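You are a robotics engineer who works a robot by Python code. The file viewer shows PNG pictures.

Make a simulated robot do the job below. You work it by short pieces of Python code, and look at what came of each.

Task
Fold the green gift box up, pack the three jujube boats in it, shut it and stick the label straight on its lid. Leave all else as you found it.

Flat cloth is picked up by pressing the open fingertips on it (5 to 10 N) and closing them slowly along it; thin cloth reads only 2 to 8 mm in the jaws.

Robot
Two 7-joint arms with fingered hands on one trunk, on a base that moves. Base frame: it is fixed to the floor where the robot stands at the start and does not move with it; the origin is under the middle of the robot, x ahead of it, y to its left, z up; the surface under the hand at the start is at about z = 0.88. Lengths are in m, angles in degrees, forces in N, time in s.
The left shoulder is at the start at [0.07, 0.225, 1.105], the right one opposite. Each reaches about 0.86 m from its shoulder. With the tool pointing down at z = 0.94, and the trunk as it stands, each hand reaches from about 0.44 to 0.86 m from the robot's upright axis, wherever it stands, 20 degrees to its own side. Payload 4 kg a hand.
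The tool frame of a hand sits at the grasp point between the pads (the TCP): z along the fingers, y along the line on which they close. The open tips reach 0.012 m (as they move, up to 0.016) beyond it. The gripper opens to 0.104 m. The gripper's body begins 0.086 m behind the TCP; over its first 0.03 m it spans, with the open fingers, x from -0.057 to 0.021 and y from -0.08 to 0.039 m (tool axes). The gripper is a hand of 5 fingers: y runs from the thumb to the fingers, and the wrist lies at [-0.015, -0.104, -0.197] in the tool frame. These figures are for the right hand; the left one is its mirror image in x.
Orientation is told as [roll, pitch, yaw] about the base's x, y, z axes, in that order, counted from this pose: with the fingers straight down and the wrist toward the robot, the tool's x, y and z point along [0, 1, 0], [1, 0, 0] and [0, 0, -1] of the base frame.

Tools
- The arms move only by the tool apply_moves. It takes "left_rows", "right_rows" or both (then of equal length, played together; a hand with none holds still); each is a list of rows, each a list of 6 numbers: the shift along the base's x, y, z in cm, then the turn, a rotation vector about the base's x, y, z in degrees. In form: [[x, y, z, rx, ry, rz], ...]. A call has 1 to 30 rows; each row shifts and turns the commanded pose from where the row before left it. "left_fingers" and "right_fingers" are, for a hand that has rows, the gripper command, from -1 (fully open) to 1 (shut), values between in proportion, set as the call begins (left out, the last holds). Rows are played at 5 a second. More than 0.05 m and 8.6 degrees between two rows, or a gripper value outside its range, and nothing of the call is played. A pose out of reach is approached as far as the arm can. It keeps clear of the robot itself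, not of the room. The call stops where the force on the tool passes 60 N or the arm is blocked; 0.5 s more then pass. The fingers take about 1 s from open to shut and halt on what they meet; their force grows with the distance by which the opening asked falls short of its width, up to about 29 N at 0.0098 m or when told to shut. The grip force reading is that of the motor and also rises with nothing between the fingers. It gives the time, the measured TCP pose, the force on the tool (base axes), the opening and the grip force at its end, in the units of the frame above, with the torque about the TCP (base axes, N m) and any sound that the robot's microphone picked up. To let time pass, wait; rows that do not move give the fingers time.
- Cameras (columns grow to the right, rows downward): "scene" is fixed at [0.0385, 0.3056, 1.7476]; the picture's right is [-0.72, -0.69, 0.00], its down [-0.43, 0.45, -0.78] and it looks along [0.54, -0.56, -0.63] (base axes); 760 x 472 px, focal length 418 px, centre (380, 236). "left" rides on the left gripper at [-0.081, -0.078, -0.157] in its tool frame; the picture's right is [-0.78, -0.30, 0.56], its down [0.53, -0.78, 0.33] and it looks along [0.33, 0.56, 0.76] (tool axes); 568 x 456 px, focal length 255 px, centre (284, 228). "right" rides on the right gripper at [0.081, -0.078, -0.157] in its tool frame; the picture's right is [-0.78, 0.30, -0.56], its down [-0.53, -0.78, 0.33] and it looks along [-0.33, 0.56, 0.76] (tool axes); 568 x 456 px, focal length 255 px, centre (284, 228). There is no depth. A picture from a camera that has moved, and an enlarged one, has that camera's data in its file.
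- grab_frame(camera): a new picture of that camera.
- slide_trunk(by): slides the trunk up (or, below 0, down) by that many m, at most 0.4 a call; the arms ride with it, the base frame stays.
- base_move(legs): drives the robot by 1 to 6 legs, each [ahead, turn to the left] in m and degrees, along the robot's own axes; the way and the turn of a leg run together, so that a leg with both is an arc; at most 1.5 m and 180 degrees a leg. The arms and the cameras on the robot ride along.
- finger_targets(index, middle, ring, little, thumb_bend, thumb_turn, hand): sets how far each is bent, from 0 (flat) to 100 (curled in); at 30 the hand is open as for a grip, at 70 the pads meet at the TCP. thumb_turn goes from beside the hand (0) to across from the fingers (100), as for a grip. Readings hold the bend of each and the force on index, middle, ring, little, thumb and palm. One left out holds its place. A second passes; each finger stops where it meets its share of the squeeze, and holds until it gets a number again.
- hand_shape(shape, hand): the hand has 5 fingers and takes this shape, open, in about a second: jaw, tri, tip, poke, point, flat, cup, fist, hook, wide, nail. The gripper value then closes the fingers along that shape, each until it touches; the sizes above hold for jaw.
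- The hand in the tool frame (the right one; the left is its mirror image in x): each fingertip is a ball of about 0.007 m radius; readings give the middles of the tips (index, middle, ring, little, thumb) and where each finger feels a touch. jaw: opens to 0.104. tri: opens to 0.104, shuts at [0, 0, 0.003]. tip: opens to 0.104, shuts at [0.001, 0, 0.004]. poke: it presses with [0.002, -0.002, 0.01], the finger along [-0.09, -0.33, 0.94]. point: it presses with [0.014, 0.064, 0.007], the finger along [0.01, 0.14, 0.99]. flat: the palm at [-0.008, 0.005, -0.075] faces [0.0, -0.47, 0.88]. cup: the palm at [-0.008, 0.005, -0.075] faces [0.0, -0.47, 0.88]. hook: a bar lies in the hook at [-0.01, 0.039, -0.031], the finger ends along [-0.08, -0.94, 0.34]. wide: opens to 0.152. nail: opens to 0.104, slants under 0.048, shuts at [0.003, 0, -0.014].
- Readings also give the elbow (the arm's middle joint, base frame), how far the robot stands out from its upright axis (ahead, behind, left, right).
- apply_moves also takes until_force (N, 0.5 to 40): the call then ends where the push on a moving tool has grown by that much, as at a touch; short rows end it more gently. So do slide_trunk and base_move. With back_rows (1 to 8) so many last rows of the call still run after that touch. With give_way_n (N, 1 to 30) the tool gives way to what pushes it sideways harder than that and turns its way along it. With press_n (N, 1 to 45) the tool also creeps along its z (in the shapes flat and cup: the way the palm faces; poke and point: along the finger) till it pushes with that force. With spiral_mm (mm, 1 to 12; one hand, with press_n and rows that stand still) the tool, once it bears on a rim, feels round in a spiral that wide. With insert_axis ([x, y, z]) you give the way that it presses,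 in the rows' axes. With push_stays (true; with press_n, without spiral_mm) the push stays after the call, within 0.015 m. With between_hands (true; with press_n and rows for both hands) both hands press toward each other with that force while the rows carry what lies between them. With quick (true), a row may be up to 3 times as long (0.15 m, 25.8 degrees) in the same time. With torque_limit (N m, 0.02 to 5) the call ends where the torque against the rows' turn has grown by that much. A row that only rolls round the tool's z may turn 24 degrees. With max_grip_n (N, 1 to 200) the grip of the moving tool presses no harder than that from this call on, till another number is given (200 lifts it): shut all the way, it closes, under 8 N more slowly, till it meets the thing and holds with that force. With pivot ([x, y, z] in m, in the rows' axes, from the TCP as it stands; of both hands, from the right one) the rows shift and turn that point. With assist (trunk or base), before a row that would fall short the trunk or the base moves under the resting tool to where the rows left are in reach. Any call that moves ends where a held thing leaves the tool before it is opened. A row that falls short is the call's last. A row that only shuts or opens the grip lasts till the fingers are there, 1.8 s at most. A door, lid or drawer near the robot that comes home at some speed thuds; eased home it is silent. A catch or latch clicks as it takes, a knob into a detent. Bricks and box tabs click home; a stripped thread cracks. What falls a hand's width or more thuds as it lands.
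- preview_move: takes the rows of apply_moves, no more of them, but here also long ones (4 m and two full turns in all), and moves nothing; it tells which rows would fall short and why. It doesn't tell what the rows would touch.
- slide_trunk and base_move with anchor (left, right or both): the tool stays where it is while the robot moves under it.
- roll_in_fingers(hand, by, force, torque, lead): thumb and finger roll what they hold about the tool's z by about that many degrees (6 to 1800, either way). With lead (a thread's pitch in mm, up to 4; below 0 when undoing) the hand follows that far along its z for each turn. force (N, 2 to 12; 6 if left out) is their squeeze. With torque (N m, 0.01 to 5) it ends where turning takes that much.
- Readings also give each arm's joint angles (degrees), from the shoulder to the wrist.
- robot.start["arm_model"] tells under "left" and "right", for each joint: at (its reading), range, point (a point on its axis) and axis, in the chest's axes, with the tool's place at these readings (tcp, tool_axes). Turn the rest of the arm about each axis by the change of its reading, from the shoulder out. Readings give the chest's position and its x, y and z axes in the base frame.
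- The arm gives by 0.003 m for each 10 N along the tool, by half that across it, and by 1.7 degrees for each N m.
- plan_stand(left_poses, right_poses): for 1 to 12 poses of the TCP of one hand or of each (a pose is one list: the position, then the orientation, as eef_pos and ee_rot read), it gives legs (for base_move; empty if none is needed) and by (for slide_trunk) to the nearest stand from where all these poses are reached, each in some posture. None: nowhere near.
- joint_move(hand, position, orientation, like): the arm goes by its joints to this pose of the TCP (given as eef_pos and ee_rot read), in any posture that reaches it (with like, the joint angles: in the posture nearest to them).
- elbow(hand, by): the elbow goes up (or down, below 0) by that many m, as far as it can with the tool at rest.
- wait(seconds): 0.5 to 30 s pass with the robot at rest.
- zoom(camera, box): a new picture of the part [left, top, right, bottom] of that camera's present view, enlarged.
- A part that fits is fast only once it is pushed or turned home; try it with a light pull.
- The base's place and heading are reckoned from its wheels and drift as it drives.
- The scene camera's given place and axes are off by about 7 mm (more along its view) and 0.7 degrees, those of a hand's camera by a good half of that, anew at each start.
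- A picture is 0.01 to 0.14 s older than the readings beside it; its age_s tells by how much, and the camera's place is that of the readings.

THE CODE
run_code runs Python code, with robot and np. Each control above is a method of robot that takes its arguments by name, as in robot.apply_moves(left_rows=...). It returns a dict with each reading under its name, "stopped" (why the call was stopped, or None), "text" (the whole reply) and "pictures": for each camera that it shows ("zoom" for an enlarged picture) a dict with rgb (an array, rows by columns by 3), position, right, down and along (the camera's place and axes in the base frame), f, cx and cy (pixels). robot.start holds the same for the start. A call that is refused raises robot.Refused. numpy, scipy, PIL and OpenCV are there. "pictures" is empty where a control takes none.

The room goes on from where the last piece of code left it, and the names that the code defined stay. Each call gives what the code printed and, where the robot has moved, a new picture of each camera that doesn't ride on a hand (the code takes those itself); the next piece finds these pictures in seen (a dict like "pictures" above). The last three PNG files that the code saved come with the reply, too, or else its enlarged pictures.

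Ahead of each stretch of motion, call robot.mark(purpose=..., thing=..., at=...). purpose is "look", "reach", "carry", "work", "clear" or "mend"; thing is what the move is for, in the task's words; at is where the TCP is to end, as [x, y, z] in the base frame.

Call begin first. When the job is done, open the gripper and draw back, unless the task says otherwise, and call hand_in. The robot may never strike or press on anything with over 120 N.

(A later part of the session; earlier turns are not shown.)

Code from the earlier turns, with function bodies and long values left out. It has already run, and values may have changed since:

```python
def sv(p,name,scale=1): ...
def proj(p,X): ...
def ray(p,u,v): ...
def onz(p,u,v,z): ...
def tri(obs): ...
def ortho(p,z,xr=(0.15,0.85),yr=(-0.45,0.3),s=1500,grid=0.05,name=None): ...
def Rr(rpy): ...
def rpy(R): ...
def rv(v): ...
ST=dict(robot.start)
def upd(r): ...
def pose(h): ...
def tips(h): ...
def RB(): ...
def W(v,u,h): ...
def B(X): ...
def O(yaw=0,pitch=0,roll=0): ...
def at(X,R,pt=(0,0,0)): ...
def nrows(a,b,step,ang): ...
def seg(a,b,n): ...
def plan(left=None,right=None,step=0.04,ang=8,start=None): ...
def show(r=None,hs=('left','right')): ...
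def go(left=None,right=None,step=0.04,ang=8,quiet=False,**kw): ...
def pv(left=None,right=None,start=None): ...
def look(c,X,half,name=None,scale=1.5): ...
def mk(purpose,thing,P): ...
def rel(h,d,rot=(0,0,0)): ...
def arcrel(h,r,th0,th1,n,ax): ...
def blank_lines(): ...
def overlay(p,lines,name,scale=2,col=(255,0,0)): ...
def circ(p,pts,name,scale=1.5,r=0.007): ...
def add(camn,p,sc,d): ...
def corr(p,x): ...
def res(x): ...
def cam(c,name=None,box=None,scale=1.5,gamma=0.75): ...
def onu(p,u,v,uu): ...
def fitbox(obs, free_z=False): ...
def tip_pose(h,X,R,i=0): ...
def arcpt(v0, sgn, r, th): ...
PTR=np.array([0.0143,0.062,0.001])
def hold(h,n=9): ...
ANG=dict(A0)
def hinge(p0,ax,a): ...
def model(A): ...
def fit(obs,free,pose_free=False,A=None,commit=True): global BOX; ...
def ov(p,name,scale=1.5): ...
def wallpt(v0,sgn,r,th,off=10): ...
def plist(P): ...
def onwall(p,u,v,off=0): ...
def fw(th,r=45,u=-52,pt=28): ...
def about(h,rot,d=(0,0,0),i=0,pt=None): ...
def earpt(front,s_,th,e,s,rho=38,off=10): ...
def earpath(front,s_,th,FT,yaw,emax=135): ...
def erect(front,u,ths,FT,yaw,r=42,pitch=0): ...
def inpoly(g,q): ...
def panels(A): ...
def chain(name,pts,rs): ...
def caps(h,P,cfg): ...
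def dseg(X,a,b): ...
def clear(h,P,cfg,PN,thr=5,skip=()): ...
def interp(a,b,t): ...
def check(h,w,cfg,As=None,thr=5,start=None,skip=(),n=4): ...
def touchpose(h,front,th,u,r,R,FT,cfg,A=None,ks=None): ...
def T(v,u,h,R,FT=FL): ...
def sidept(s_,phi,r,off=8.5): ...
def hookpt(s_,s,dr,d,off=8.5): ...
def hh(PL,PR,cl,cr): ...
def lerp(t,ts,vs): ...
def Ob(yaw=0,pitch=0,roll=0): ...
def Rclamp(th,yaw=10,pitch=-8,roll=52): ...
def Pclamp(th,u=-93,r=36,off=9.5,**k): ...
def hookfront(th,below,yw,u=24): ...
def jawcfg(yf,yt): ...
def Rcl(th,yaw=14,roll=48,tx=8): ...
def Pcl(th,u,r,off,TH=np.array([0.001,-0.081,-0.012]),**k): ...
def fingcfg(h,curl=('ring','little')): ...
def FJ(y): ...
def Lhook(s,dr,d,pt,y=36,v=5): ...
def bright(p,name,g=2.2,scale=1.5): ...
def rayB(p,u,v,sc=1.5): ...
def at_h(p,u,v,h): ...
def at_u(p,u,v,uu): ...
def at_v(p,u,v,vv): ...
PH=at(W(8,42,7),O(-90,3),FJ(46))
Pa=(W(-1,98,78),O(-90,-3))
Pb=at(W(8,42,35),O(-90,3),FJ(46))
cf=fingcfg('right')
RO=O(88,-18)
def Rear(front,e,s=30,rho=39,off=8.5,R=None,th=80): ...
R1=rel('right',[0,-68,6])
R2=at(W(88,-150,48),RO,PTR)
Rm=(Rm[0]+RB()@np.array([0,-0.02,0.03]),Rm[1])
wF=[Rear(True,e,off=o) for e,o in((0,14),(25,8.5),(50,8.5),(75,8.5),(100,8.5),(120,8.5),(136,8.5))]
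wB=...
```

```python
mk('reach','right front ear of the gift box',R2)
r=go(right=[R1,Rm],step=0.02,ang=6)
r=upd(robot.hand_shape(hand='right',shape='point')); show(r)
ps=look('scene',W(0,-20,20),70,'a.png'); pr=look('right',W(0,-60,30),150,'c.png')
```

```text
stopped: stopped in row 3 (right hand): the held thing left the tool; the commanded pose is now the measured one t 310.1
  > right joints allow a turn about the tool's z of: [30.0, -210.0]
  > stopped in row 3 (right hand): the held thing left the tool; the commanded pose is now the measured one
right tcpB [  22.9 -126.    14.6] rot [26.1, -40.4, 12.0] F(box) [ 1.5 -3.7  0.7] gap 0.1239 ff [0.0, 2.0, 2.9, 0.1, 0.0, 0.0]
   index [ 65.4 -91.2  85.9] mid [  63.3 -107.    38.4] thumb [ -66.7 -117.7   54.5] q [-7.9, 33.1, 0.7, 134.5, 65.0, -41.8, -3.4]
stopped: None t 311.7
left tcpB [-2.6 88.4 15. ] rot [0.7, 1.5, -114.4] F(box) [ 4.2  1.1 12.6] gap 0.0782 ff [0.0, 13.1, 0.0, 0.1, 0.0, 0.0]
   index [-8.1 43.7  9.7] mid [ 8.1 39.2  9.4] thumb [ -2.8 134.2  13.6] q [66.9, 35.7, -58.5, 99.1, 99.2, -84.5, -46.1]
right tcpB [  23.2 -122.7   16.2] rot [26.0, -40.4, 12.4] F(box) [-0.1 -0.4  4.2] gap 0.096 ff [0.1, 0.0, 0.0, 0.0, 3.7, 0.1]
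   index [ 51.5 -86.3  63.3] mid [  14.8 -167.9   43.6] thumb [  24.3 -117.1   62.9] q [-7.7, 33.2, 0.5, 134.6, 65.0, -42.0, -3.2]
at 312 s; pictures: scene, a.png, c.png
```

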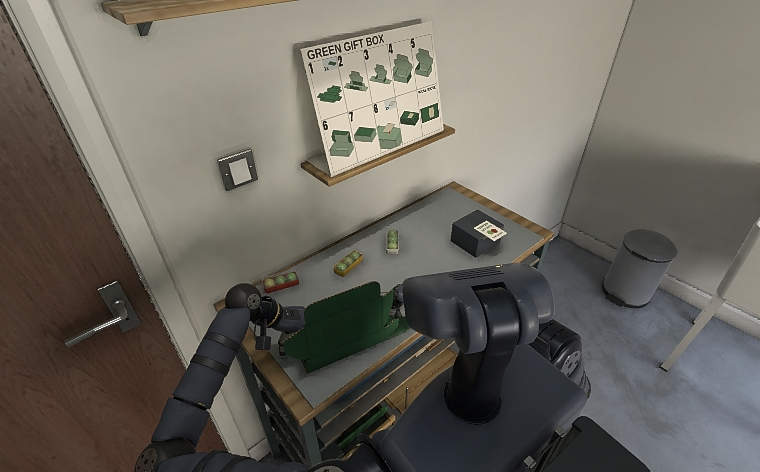

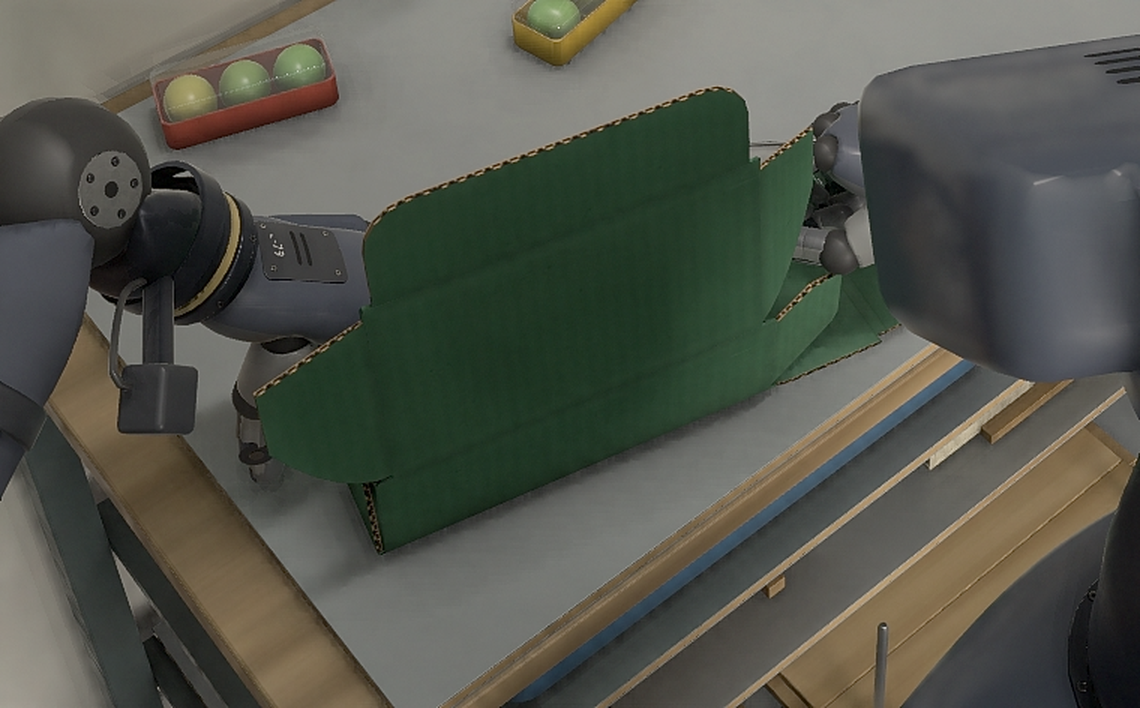

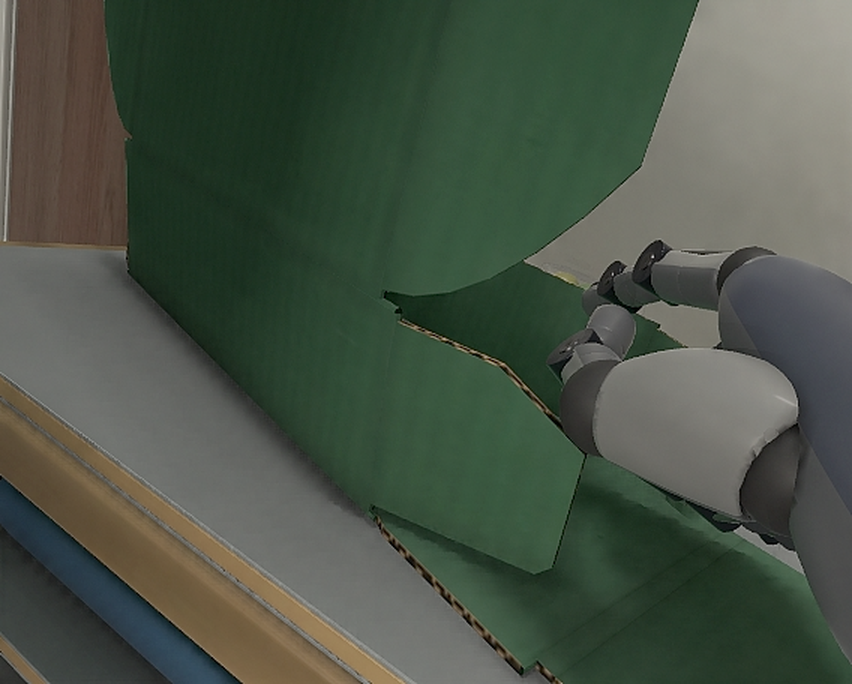

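```python
ANG.update(dR=20,eBR=35)
fit([(ps,1.5,{'cBL':(384,552),'cBR':(778,384),'lidtipL':(361,308),'lidtipR':(756,158),'dL1':(256,395),'dR1':(812,130),'eBR1':(830,275),'sideBR':(879,341)}),
     (pr,1.5,{'cBL':(129,271),'cBR':(373,512),'BtopL':(127,138),'BtopR':(399,316),'eBR1':(500,364),'eBR3':(548,573),'sideBR':(523,672),'dR2':(641,166),'FtopR':(659,324)})],['b','l','f','dR','eBR','sR'],True)
ov(ps,'a.png'); ov(pr,'c.png'); show()
p,R=pose('right'); print([B(p+R@np.array(t)) for t in ST['right_touch'] if t is not None],ST['right_bend'])
print(clear('right',pose('right'),'point',panels(ANG),8))
```

```text
{'b': 84.7, 'l': 6.7, 'f': 89.7, 'dR': 32.0, 'eBR': 25.8, 'sR': -2.0} c [ 0.5736 -0.1024  0.8905] yaw -19.1 res [  0.3  -0.8  -3.2   0.2  -0.5   1.    1.5  -0.5  -0.5  -1.1   0.1  -0.6
 -10.6   5.3  -0.1  -0.8  -0.3  -0.9  -1.1   0.3  -0.4   0.5  -0.2  -0.
  -0.6   0.3   0.7   0.3   0.7   1.3   2.4  -8.7  -0.    0.5]
left tcpB [-3.4 92.7 15. ] rot [0.7, 1.5, -114.4] F(box) [ 4.3  0.7 12.6] gap 0.0782 ff [0.0, 13.1, 0.0, 0.1, 0.0, 0.0]
   index [-13.4  48.7   9.7] mid [ 2.4 42.7  9.4] thumb [  1.  138.3  13.6] q [66.9, 35.7, -58.5, 99.1, 99.2, -84.5, -46.1]
right tcpB [   1.2 -119.9   16.2] rot [26.0, -40.4, 12.4] F(box) [-0.1 -0.3  4.2] gap 0.096 ff [0.1, 0.0, 0.0, 0.0, 3.7, 0.1]
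   index [ 33.  -86.6  63.3] mid [ -11.6 -164.1   43.6] thumb [   2.9 -114.5   62.9] q [-7.7, 33.2, 0.5, 134.6, 65.0, -42.0, -3.2]
[array([ -42.3, -142.7,   46.2])] [28.0, 97.0, 97.0, 96.0, 100.0, 59.0]
{'thumb-eBR': -11.5}
at 312 s; pictures: a.png, c.png
```

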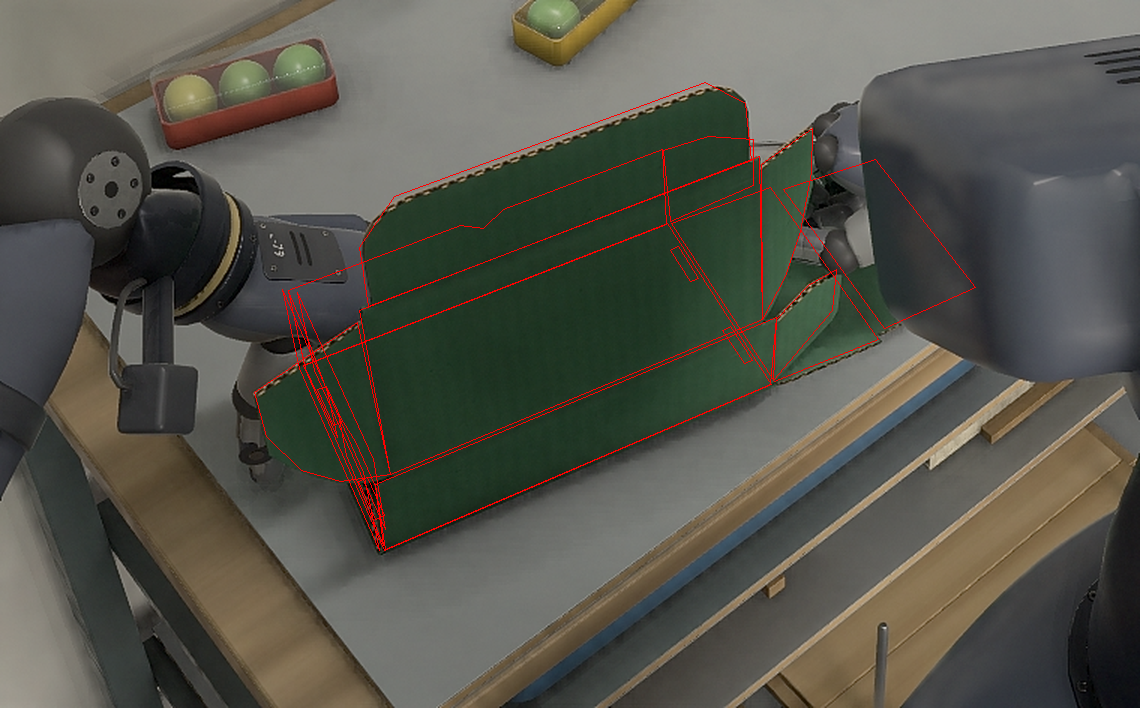

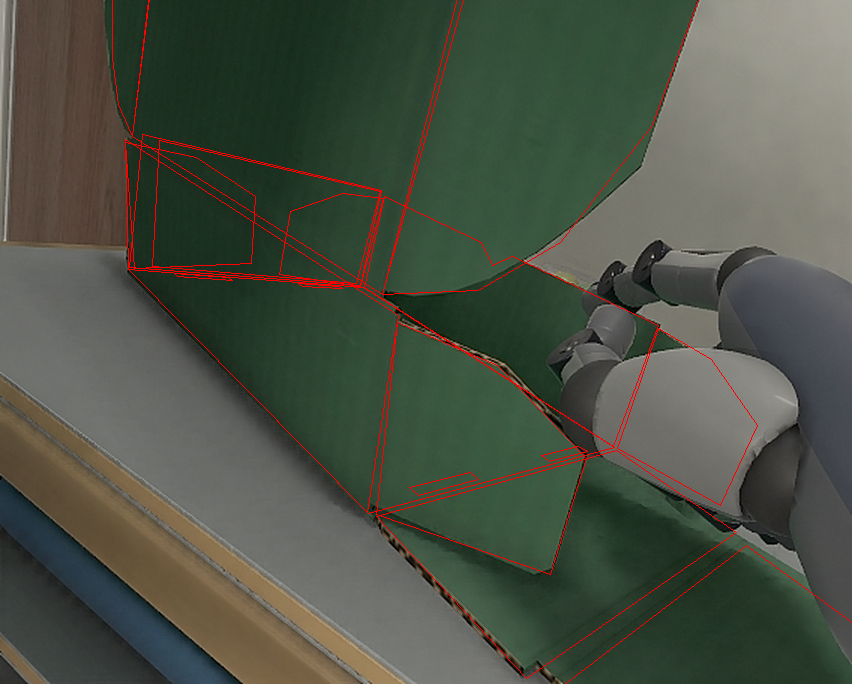

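```python
RO=O(88,-18)
R1=rel('right',[4,-22,14]); R2=at(W(30,-170,85),interp(pose('right'),(pose('right')[0],RO),0.5)[1],PTR); R3=at(W(70,-165,70),RO,PTR)
check('right',[R1,R2,R3],'point',thr=8)
mk('reach','right front ear of the gift box',R3)
r=go(right=[R1,R2,R3],step=0.025,ang=7); show(None,['left'])
ps=look('scene',W(0,-20,20),70,'a.png'); pr=look('right',W(0,-100,50),170,'c.png')
```

```text
0 {'thumb-eBR': -6.4}
1 {}
2 {}
stopped: None t 314.9
  > right joints allow a turn about the tool's z of: [200.0, -130.0]
right tcpB [  82.6 -224.    50.8] rot [0.1, -17.9, 68.7] F(box) [ 0.  -0.1 -0.9] gap 0.0002 ff [0.0, 0.1, 0.0, 0.0, 0.1, 0.1]
   index [  70.8 -163.5   69.5] mid [  90.3 -249.5  103.6] thumb [  66.3 -202.1   85.9] q [40.3, 48.9, -16.6, 95.5, 104.3, -87.2, -49.4]
left tcpB [-4.3 87.5 13.2] rot [0.6, 1.2, -114.8] F(box) [ 1.1 -4.7 15.3] gap 0.0751 ff [0.1, 16.1, 0.0, 0.0, 0.1, 0.1]
   index [-14.5  43.6   8.1] mid [ 2.6 41.8  8.7] thumb [  0.4 133.1  11.6] q [66.8, 35.5, -58.6, 99.0, 99.5, -84.5, -46.2]
at 315 s; pictures: scene, a.png, c.png
```

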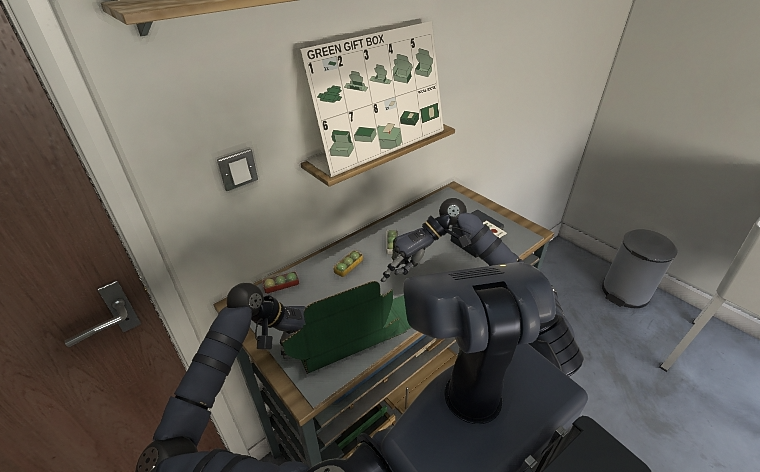

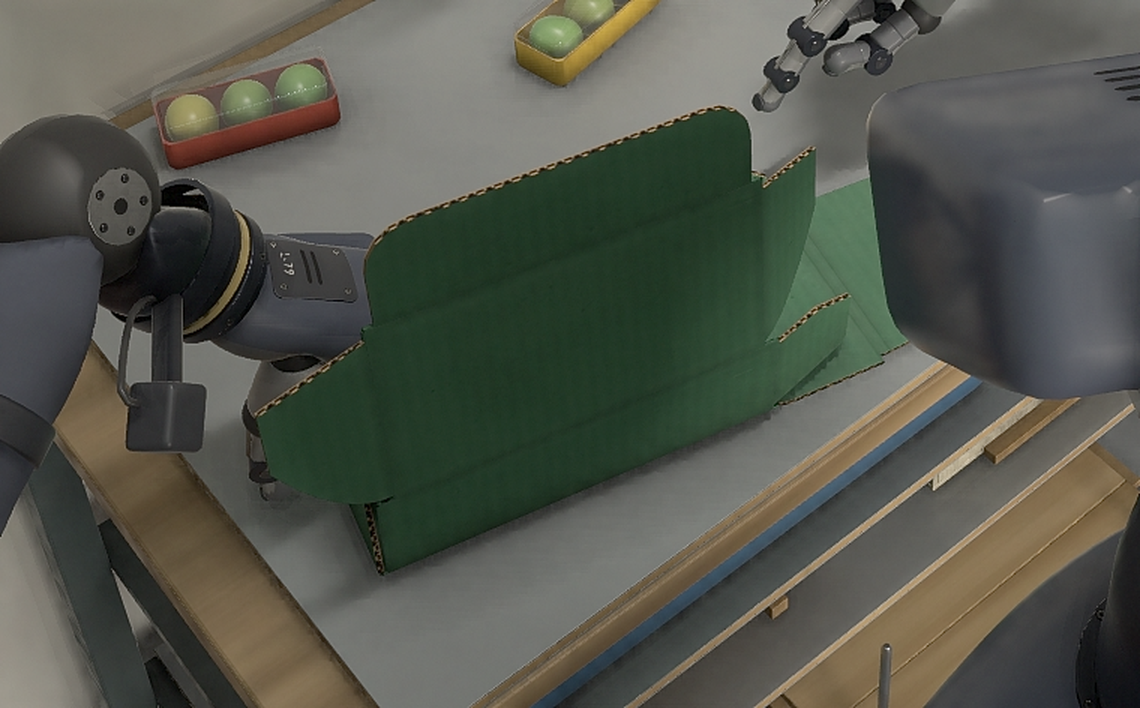

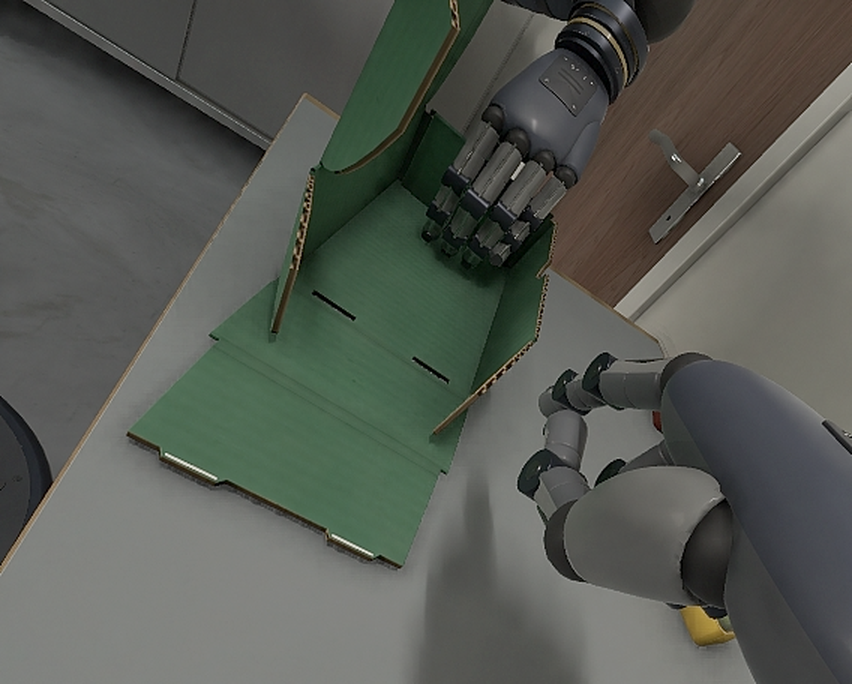

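```python
ANG.update(eFR=25,eBR=18,sR=0)
fit([(ps,1.5,{'cBL':(385,573),'cBR':(779,405),'lidtipL':(362,330),'lidtipR':(757,178),'dL1':(257,414),'dR1':(815,149),'eBR1':(848,296),'sideBR':(882,363)}),
     (pr,1.5,{'inBR':(128,434),'inFR':(402,566),'sideBR':(210,336),'sideFR':(447,472),'slotBR':(334,305),'slotFR':(431,370),'BtopR':(314,171),'FtopR':(537,340),'eBR3':(274,338),'eFR3':(432,440),'FtopL':(553,217)})],['b','l','f','dR','eBR','eFR','sR','sR2'],True)
ov(pr,'c.png'); p1=look('right',W(0,-226,0),60,'b.png')
print(at_h(pr,305,94,-3),at_h(pr,0,570,-3),at_h(pr,130,362,-3))
```

```text
{'b': 87.3, 'l': 3.4, 'f': 88.3, 'dR': 30.2, 'eBR': 23.1, 'eFR': 17.0, 'sR': -1.0, 'sR2': 4.8} c [ 0.5729 -0.1011  0.8905] yaw -18.7 res [  0.8   0.8  -2.5   0.3  -0.5   0.7   1.5  -1.   -0.6   0.    0.2  -0.6
 -18.5   4.4  -0.5  -2.2  -0.5  -0.1   0.9   0.7  -0.8   0.1   0.1   1.4
  -0.5   0.6  -0.4   0.1  -0.5   0.5  -2.3  -1.2  -0.1   0.    0.7  -0.7
   1.3   0.7]
[-141.5  123.4   -3. ] [ -50.  -275.4   -3. ] [ -69.7 -193.1   -3. ]
at 315 s; pictures: c.png, b.png
```

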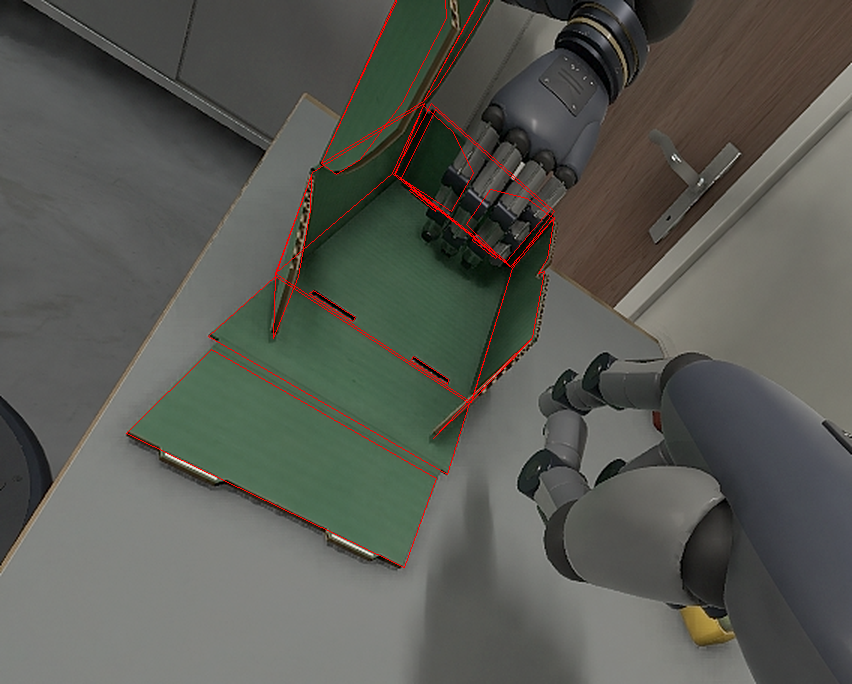

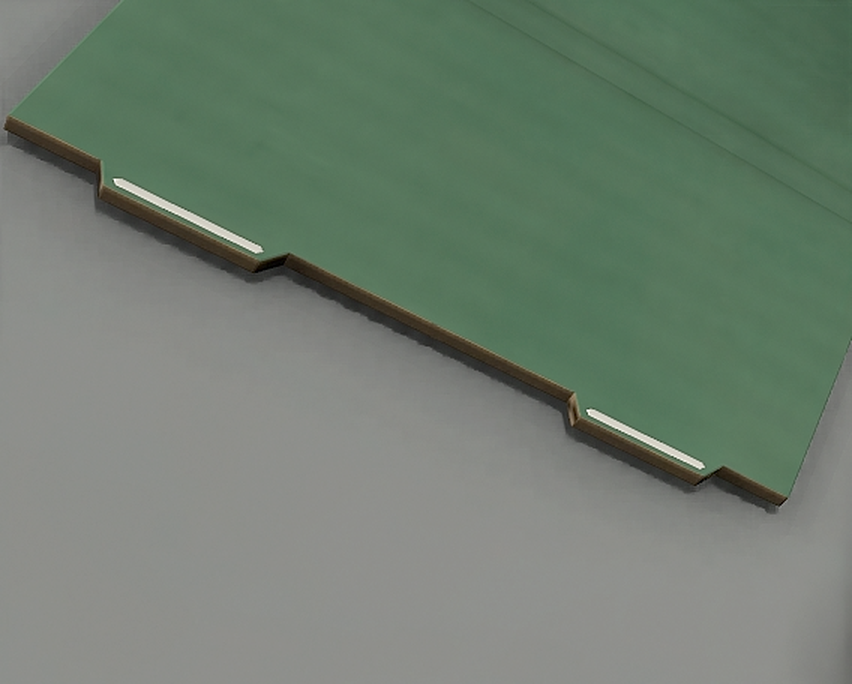

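```python
RO=O(86,-18)
w=[at(W(80,-128,58),RO,PTR),at(W(76,-90,24),RO,PTR)]; Pp=at(W(49,-90,24),RO,PTR)
check('right',w,'point',thr=6)
mk('work','gift box, to bring its flap over the table edge',Pp)
r=go(right=w,step=0.02,quiet=True)
if not r['stopped']: r=go(right=[Pp],step=0.006)
show(None,['left'])
pr=look('right',W(0,-120,20),200,'c.png')
```

```text
0 {}
1 {'index-front': 4.5, 'index-eFR': 4.5}
stopped: None t 318.4
  > right joints allow a turn about the tool's z of: [180.0, -150.0]
right tcpB [  60.6 -152.3    3.9] rot [-0.2, -18.1, 66.7] F(box) [ 6.1 -2.3  0.8] gap 0.0961 ff [6.8, 0.1, 0.0, 0.0, 0.0, 0.1]
   index [ 53.1 -92.4  23.1] mid [  66.9 -178.2   56.6] thumb [  45.  -130.    39.4] q [34.8, 43.7, -21.3, 104.4, 94.6, -77.1, -42.5]
left tcpB [-4.  88.  14.9] rot [0.5, 1.4, -115.2] F(box) [-4.2 -2.7 16.6] gap 0.0746 ff [0.0, 17.2, 0.0, 0.0, 0.0, 0.0]
   index [-14.8  44.2   9.7] mid [ 0.8 42.9  9.1] thumb [  1.4 133.5  13.5] q [66.8, 35.5, -58.6, 99.1, 99.7, -84.8, -46.5]
at 318 s; pictures: scene, c.png
```

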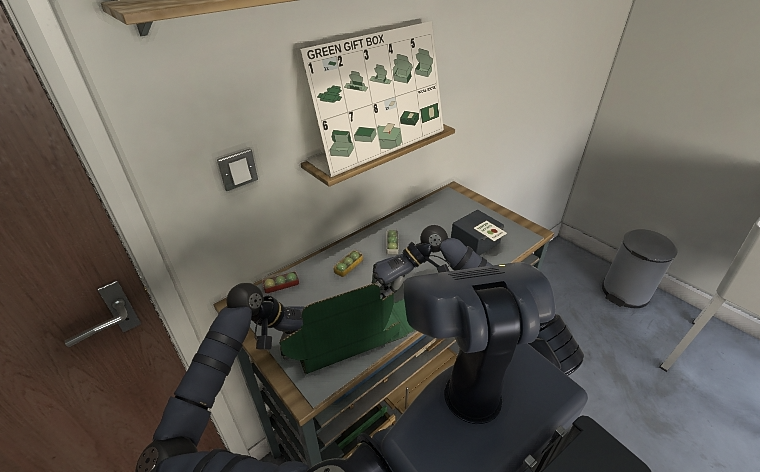

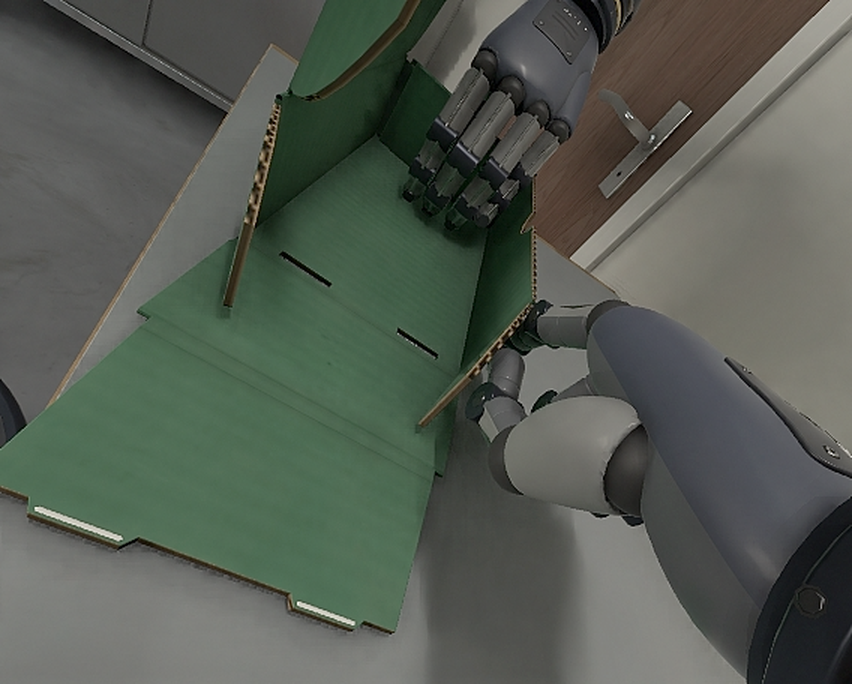

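```python
fit([(pr,1.5,{'sideBR':(138,311),'sideFR':(443,474),'inFR':(394,631),'slotBR':(305,269),'slotFR':(417,344),'BtopR':(279,97),'FtopR':(533,302),'eBR3':(228,308),'eFR3':(420,429)})],['b','f','eBR','eFR','sR','sR2'],True)
E1,E2=at_h(pr,271,45,-3),at_h(pr,48,404,-3); print(E1,E2)
d=(E2-E1)[:2]; d/=np.linalg.norm(d); n=np.array([d[1],-d[0]]); n*=-np.sign(n[0])
for q in((-51.5,-225.6),(-40,-230),(-21,-230),(-59.5,-101)): print(q,'overhang',round((np.array(q)-E2[:2])@n,1))
print(n); show()
```

```text
{'b': 85.5, 'f': 92.8, 'eBR': 22.4, 'eFR': 18.6, 'sR': -0.3, 'sR2': 1.5} c [ 0.5718 -0.0961  0.8905] yaw -21.4 res [ 0.9 -0.1 -0.5 -0.2 -0.4 -0.9  0.4  0.7 -0.4 -0.4 -1.   1.1 -0.4  0.7
 -0.2  0.9 -0.1  0.1]
[-143.4  113.    -3. ] [ -55.8 -202.2   -3. ]
(-51.5, -225.6) overhang 2.1
(-40, -230) overhang -7.8
(-21, -230) overhang -26.1
(-59.5, -101) overhang -23.5
[-0.96348287 -0.26776998]
left tcpB [-5.2 83.4 14.9] rot [0.5, 1.4, -115.2] F(box) [-4.  -2.9 16.6] gap 0.0746 ff [0.0, 17.2, 0.0, 0.0, 0.0, 0.0]
   index [-14.   39.2   9.7] mid [ 1.7 38.6  9.1] thumb [ -2.  129.1  13.5] q [66.8, 35.5, -58.6, 99.1, 99.7, -84.8, -46.5]
right tcpB [  70.5 -153.6    3.9] rot [-0.2, -18.1, 66.7] F(box) [ 6.2 -2.   0.8] gap 0.0961 ff [6.8, 0.1, 0.0, 0.0, 0.0, 0.1]
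   index [ 60.2 -94.1  23.1] mid [  78.1 -179.2   56.6] thumb [  53.9 -132.    39.4] q [34.8, 43.7, -21.3, 104.4, 94.6, -77.1, -42.5]
at 318 s; pictures: none, as the robot has not moved
```

```python
Pp=rel('right',[-15,0,0])
r=go(right=[Pp],step=0.005); show(None,['left'])
pr=cam('right','c.png')
```

```text
stopped: None t 319.5
  > right joints allow a turn about the tool's z of: [180.0, -150.0]
right tcpB [  55.8 -154.5    5.1] rot [-0.3, -18.1, 66.5] F(box) [ 5.6 -3.1 -0.8] gap 0.0961 ff [6.6, 0.0, 0.0, 0.1, 0.0, 0.0]
   index [ 44.6 -95.8  24.1] mid [  63.2 -180.1   57.8] thumb [  39.3 -132.9   40.5] q [32.3, 45.2, -20.3, 108.1, 94.7, -76.1, -40.9]
left tcpB [-5.8 83.7 13.7] rot [0.3, 1.5, -115.7] F(box) [-5.1  0.8 17.9] gap 0.0738 ff [0.1, 16.9, 0.1, 0.0, 0.1, 0.0]
   index [-15.   39.6   8.4] mid [ 1.4 41.4  8.3] thumb [ -2.2 129.4  12.3] q [66.9, 35.5, -58.6, 99.0, 99.9, -85.1, -46.6]
at 319 s; pictures: scene, c.png
```

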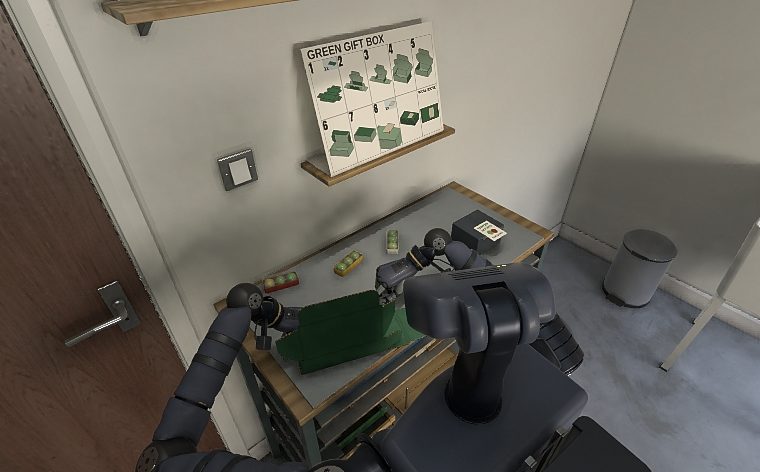

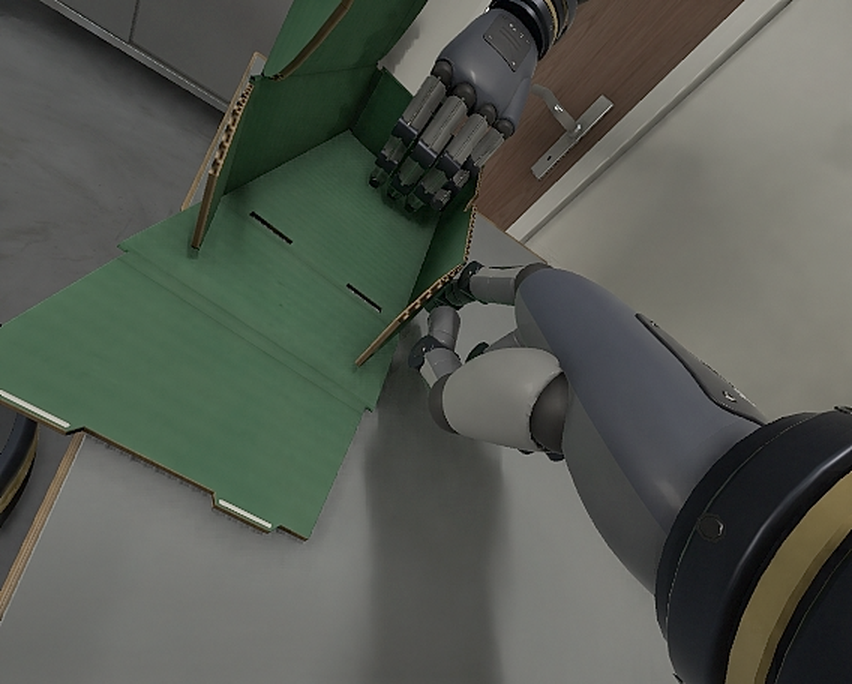

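```python
fit([(pr,1.5,{'sideBR':(118,246),'sideFR':(373,411),'inFR':(306,539),'slotBR':(271,227),'slotFR':(364,297),'BtopR':(253,77),'FtopR':(465,262),'eBR3':(195,251),'eFR3':(356,366)})],['b','f','eBR','eFR','sR','sR2'],True)
E1,E2=at_h(pr,181,208,-5),at_h(pr,0,594,-5); print(E1,E2)
d=(E2-E1)[:2]; d/=np.linalg.norm(d); n=np.array([d[1],-d[0]]); n*=-np.sign(n[0])
for q in((-51.5,-225.6),(-40,-230),(-21,-230),(-59.5,-101)): print(q,'overhang',round((np.array(q)-E2[:2])@n,1))
print(n); show()
RO=O(90,-18)
w0=[at(W(72,-100,27),RO,PTR),at(W(66,-140,30),RO,PTR)]
wF=[Rear(True,e,off=o,th=88) for e,o in((40,8),(65,7.5),(90,7.5),(110,7),(125,7),(139,6.5))]
ANG['f']=88
print('F'); check('right',w0+wF,'point',As=[{},{}]+[{'eFR':e} for e in(40,65,90,110,125,138)],thr=6)
print([B(P[0]+P[1]@PTR) for P in wF])
```

```text
{'b': 85.9, 'f': 92.5, 'eBR': 22.1, 'eFR': 19.4, 'sR': -1.2, 'sR2': 0.5} c [ 0.5638 -0.0897  0.8905] yaw -26.7 res [ 1.   0.4 -0.4 -1.2 -0.3 -0.5  0.1  0.7 -0.4 -0.2 -1.   1.4 -0.6  1.
 -0.1  0.3 -0.2  0.2]
[ -63.  -120.1   -5. ] [  -8.2 -262.    -5. ]
(-51.5, -225.6) overhang 27.3
(-40, -230) overhang 18.1
(-21, -230) overhang 0.4
(-59.5, -101) overhang -10.1
[-0.93285337 -0.36025627]
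left tcpB [-3.5 80.7 13.7] rot [0.3, 1.5, -115.7] F(box) [-5.2  0.3 17.9] gap 0.0738 ff [0.1, 16.9, 0.1, 0.0, 0.1, 0.0]
   index [-8.6 35.9  8.4] mid [ 7.6 39.2  8.3] thumb [ -4.2 126.5  12.3] q [66.9, 35.5, -58.6, 99.0, 99.9, -85.1, -46.6]
right tcpB [  80.  -150.8    5.1] rot [-0.3, -18.1, 66.5] F(box) [ 5.9 -2.5 -0.8] gap 0.0961 ff [6.6, 0.0, 0.0, 0.1, 0.0, 0.0]
   index [ 63.4 -93.3  24.1] mid [  89.7 -175.6   57.8] thumb [  61.5 -130.7   40.5] q [32.3, 45.2, -20.3, 108.1, 94.7, -76.1, -40.9]
F
0 {'thumb-eFR': 2.7, 'index-front': -5.6, 'index-eFR': -5.4, 'tip-front': -4.0, 'tip-eFR': -3.6}
1 {'index-eFR': 4.3, 'tip-eFR': 4.7}
2 {'index-eFR': 1.7, 'tip-eFR': 0.7}
3 {'index-eFR': 2.0, 'tip-eFR': 0.2}
4 {'index-eFR': 3.0, 'tip-eFR': 0.1}
5 {'index-eFR': 2.8, 'tip-eFR': -0.4}
6 {'index-eFR': 2.1, 'tip-eFR': -0.7}
7 {'index-eFR': -0.0, 'tip-eFR': -1.9}
[array([  41.6, -135.7,   29.1]), array([  28.4, -124. ,   29.6]), array([  21.6, -108.2,   29.8]), array([ 21.5, -93.9,  29.8]), array([ 24.6, -84.1,  29.7]), array([ 30.1, -75.5,  29.5])]
at 319 s; pictures: none, as the robot has not moved
```

```python
mk('work','right front ear of the gift box',wF[-1])
r=go(right=w0+wF,step=0.012); show(None,['left'])
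pr=cam('right','c.png')
```

```text
stopped: None t 323.9
  > right joints allow a turn about the tool's z of: [100.0, -170.0]
right tcpB [  39.  -133.4   12. ] rot [-0.3, -18.1, 64.2] F(box) [-0.  -0.6 -0.2] gap 0.0961 ff [0.5, 0.1, 0.1, 0.0, 0.0, 0.0]
   index [ 23.9 -74.8  30. ] mid [  47.7 -158.6   64.7] thumb [  21.4 -112.7   47.4] q [29.2, 46.5, -20.4, 118.2, 90.4, -72.1, -31.4]
left tcpB [-3.  83.5 14.6] rot [0.4, 1.4, -115.1] F(box) [-3.3  3.5 16.1] gap 0.0753 ff [0.0, 16.6, 0.1, 0.1, 0.0, 0.1]
   index [-7.6 38.7  9.4] mid [10.3 40.   9.5] thumb [ -4.1 129.4  13.2] q [66.9, 35.7, -58.6, 99.0, 99.6, -85.0, -46.4]
at 324 s; pictures: scene, c.png
```

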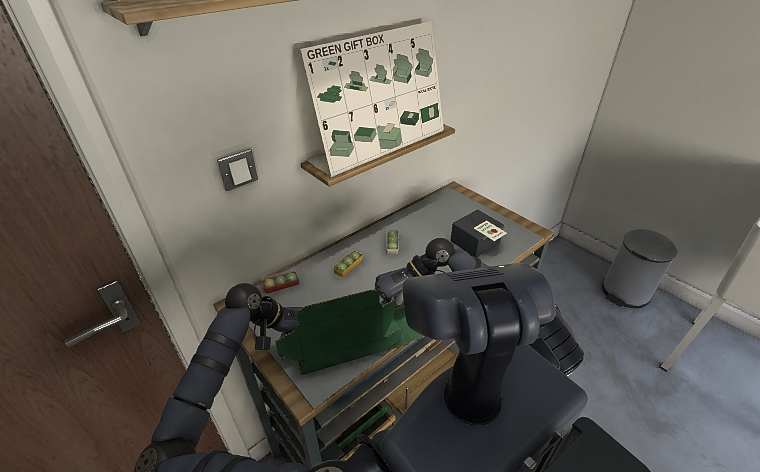

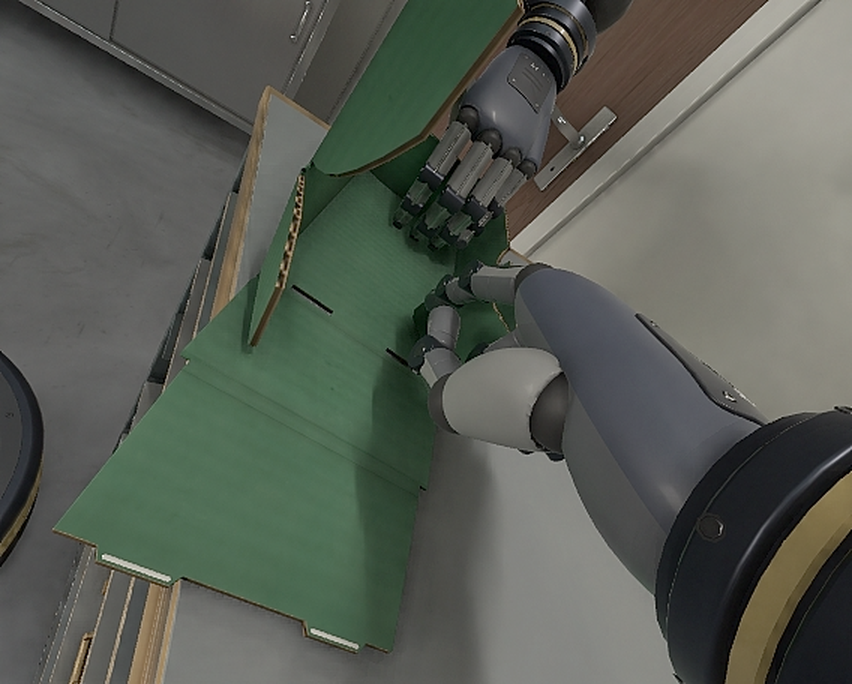

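```python
CMD={}
def go(left=None,right=None,step=0.04,ang=8,quiet=False,**kw):
    H={h:w for h,w in (('left',left),('right',right)) if w}
    st={h:CMD[h] for h in H if CMD.get(h) is not None and np.linalg.norm(CMD[h][0]-pose(h)[0])<0.015}
    rows=plan(left,right,step,ang,start=st); n=len(list(rows.values())[0])
    for i in range(0,n,30):
        r=upd(robot.apply_moves(**{k:v[i:i+30] for k,v in rows.items()},**kw))
        if r['stopped']: break
    special=any(k in kw for k in('press_n','give_way_n','spiral_mm','pivot','assist'))
    for h,w in H.items(): CMD[h]=None if (r['stopped'] or special or ('until_force' in kw and np.linalg.norm(w[-1][0]-pose(h)[0])>0.004)) else w[-1]
    if not quiet or r['stopped'] or 'heard' in r['text']: show(r,list(H))
    return r
TR=lambda v,u,h,R=None: at(W(v,u,h),RO if R is None else R,PTR)
w=[TR(32,-72,30),TR(20,-112,36),TR(-5,-122,85),TR(-28,-120,124),TR(-50,-125,124),TR(-66,-126,124)]
ANG['eFR']=138; ANG['b']=86
check('right',w,'point',As=[{},{'eFR':82},{},{},{'dR':8},{'dR':-20}],thr=6)
r=pv(right=w)
mk('mend','right dust flap of the gift box',w[-1])
r=go(right=w[:1],step=0.005)
if not r['stopped']: r=go(right=w[1:4],step=0.025,quiet=True)
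if not r['stopped']: r=go(right=w[4:],step=0.012)
pr=cam('right','c.png'); ps=look('scene',W(0,-20,20),70,'a.png')
```

```text
0 {'index-eFR': -3.6, 'tip-eFR': -5.5}
1 {'index-eFR': -2.5, 'tip-eFR': -5.5}
2 {'tip-eFR': 1.0}
3 {'index-dR': 3.8}
4 {'index-dR': -1.1, 'tip-dR': 1.0}
5 {'index-dR': 0.1, 'tip-dR': 1.5}
every row is in reach
right fingertips at the last pose, as now bent (base frame): [[0.45, -0.173, 1.015], [0.433, -0.258, 1.049], [0.445, -0.27, 1.053], [0.456, -0.276, 1.056], [0.43, -0.206, 1.031]]
stopped: None t 324.8
  > right joints allow a turn about the tool's z of: [100.0, -170.0]
right tcpB [  47.8 -131.6   11.3] rot [0.2, -17.8, 63.2] F(box) [-0.3 -0.3  0.9] gap 0.0961 ff [0.6, 0.1, 0.1, 0.0, 0.0, 0.0]
   index [ 35.1 -72.5  30.2] mid [  56.5 -156.6   64.1] thumb [  30.7 -110.4   46.8] q [30.3, 45.8, -21.2, 116.7, 89.8, -72.4, -30.9]
stopped: None t 328.1
  > right joints allow a turn about the tool's z of: [20.0, -190.0]
right tcpB [ -49.9 -186.7  106.2] rot [0.2, -17.8, 62.9] F(box) [ 1.5  0.2 -0.9] gap 0.0961 ff [1.2, 0.1, 0.0, 0.0, 0.0, 0.1]
   index [ -62.6 -127.5  125.8] mid [ -41.3 -211.8  159. ] thumb [ -66.9 -165.4  141.7] q [25.3, 61.1, -2.5, 137.1, 105.6, -73.5, -15.7]
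at 328 s; pictures: scene, c.png, a.png
```

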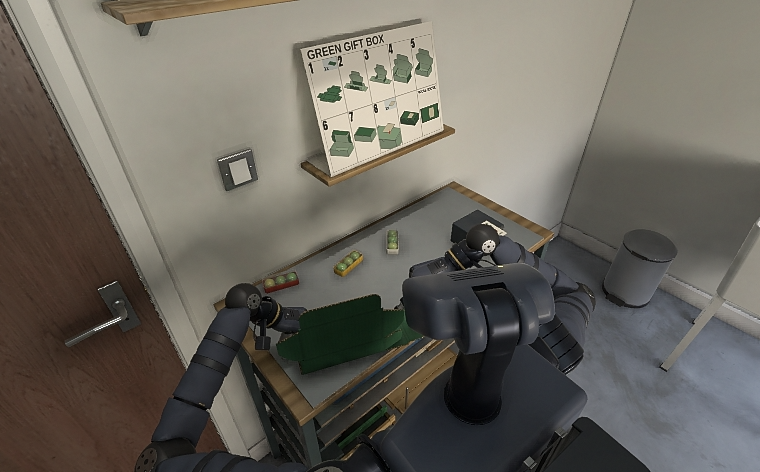

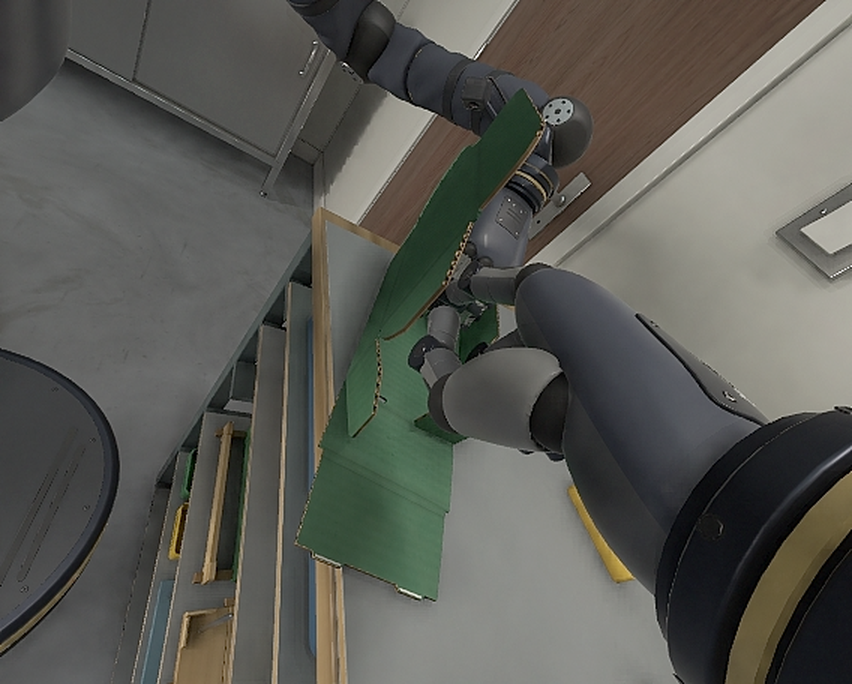

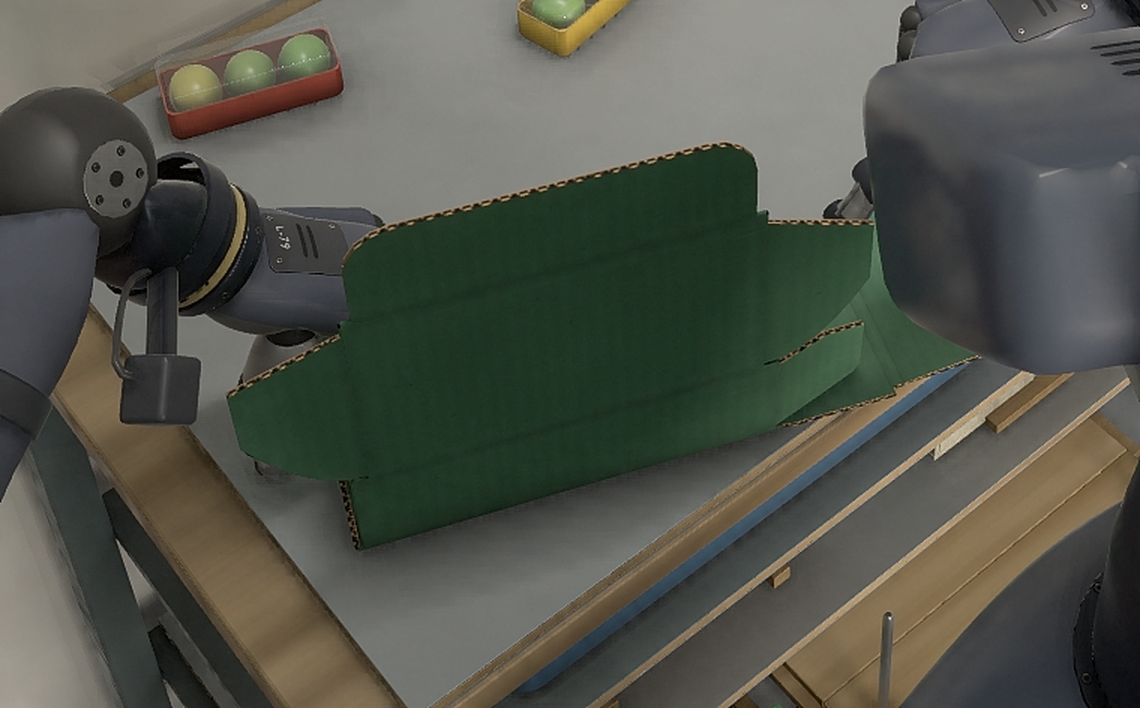

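```python
ANG.update(eFR=85,dR=0,l=-5)
fit([(ps,1.5,{'cBL':(360,548),'cBR':(780,425),'lidtipL':(340,323),'lidtipR':(767,212),'dL1':(228,397),'dR1':(873,224),'sideBR':(895,396)}),
     (pr,1.5,{'inBR':(296,543),'inFR':(436,600),'sideBR':(318,447),'sideFR':(450,513),'BtopR':(378,338),'eBR3':(353,437),'eFR3':(416,423)})],['b','l','dR','eBR','eFR','sR','sR2'],True)
ov(pr,'c.png')
w0=[TR(-58,-140,122),TR(-55,-165,100),TR(-60,-160,55),TR(-60,-143,31)]
wB=[Rear(False,e,off=o,th=ANG['b']) for e,o in((40,8),(65,7.5),(90,7.5),(110,7),(125,7),(143,6.5))]
check('right',w0+wB,'point',As=[{'dR':10,'l':3},{},{},{}]+[{'eBR':e} for e in(40,65,90,110,125,140)],thr=6)
r=pv(right=w0+wB)
```

```text
{'b': 85.4, 'l': 1.4, 'dR': -3.7, 'eBR': 24.8, 'eFR': 83.8, 'sR': 0.2, 'sR2': 3.9} c [ 0.5626 -0.0925  0.8905] yaw -27.4 res [ 0.5  0.7 -2.2  1.2 -1.5  1.7  0.   0.1 -1.1 -1.4 -0.6  0.2 -0.7 -2.6
 -0.1  0.6  0.7  1.   0.1  0.1 -1.5  0.4 -1.2  0.8 -0.   2.  -4.  -0.1]
0 {'index-dR': -7.0, 'tip-dR': -7.8}
1 {'index-dR': 1.7, 'tip-dR': -1.5}
2 {}
3 {}
4 {'index-eBR': 0.7, 'tip-eBR': 0.2}
5 {'index-eBR': 1.1, 'tip-eBR': 0.0}
6 {'index-eBR': 2.6, 'tip-eBR': 0.0}
7 {'index-eBR': 3.1, 'tip-eBR': -0.2}
8 {'index-eBR': 2.9, 'tip-eBR': -0.3}
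9 {'index-eBR': -0.4, 'tip-eBR': -2.9}
every row is in reach
right fingertips at the last pose, as now bent (base frame): [[0.501, -0.142, 0.921], [0.483, -0.226, 0.955], [0.496, -0.237, 0.959], [0.506, -0.244, 0.963], [0.48, -0.174, 0.937]]
at 328 s; pictures: scene, c.png
```

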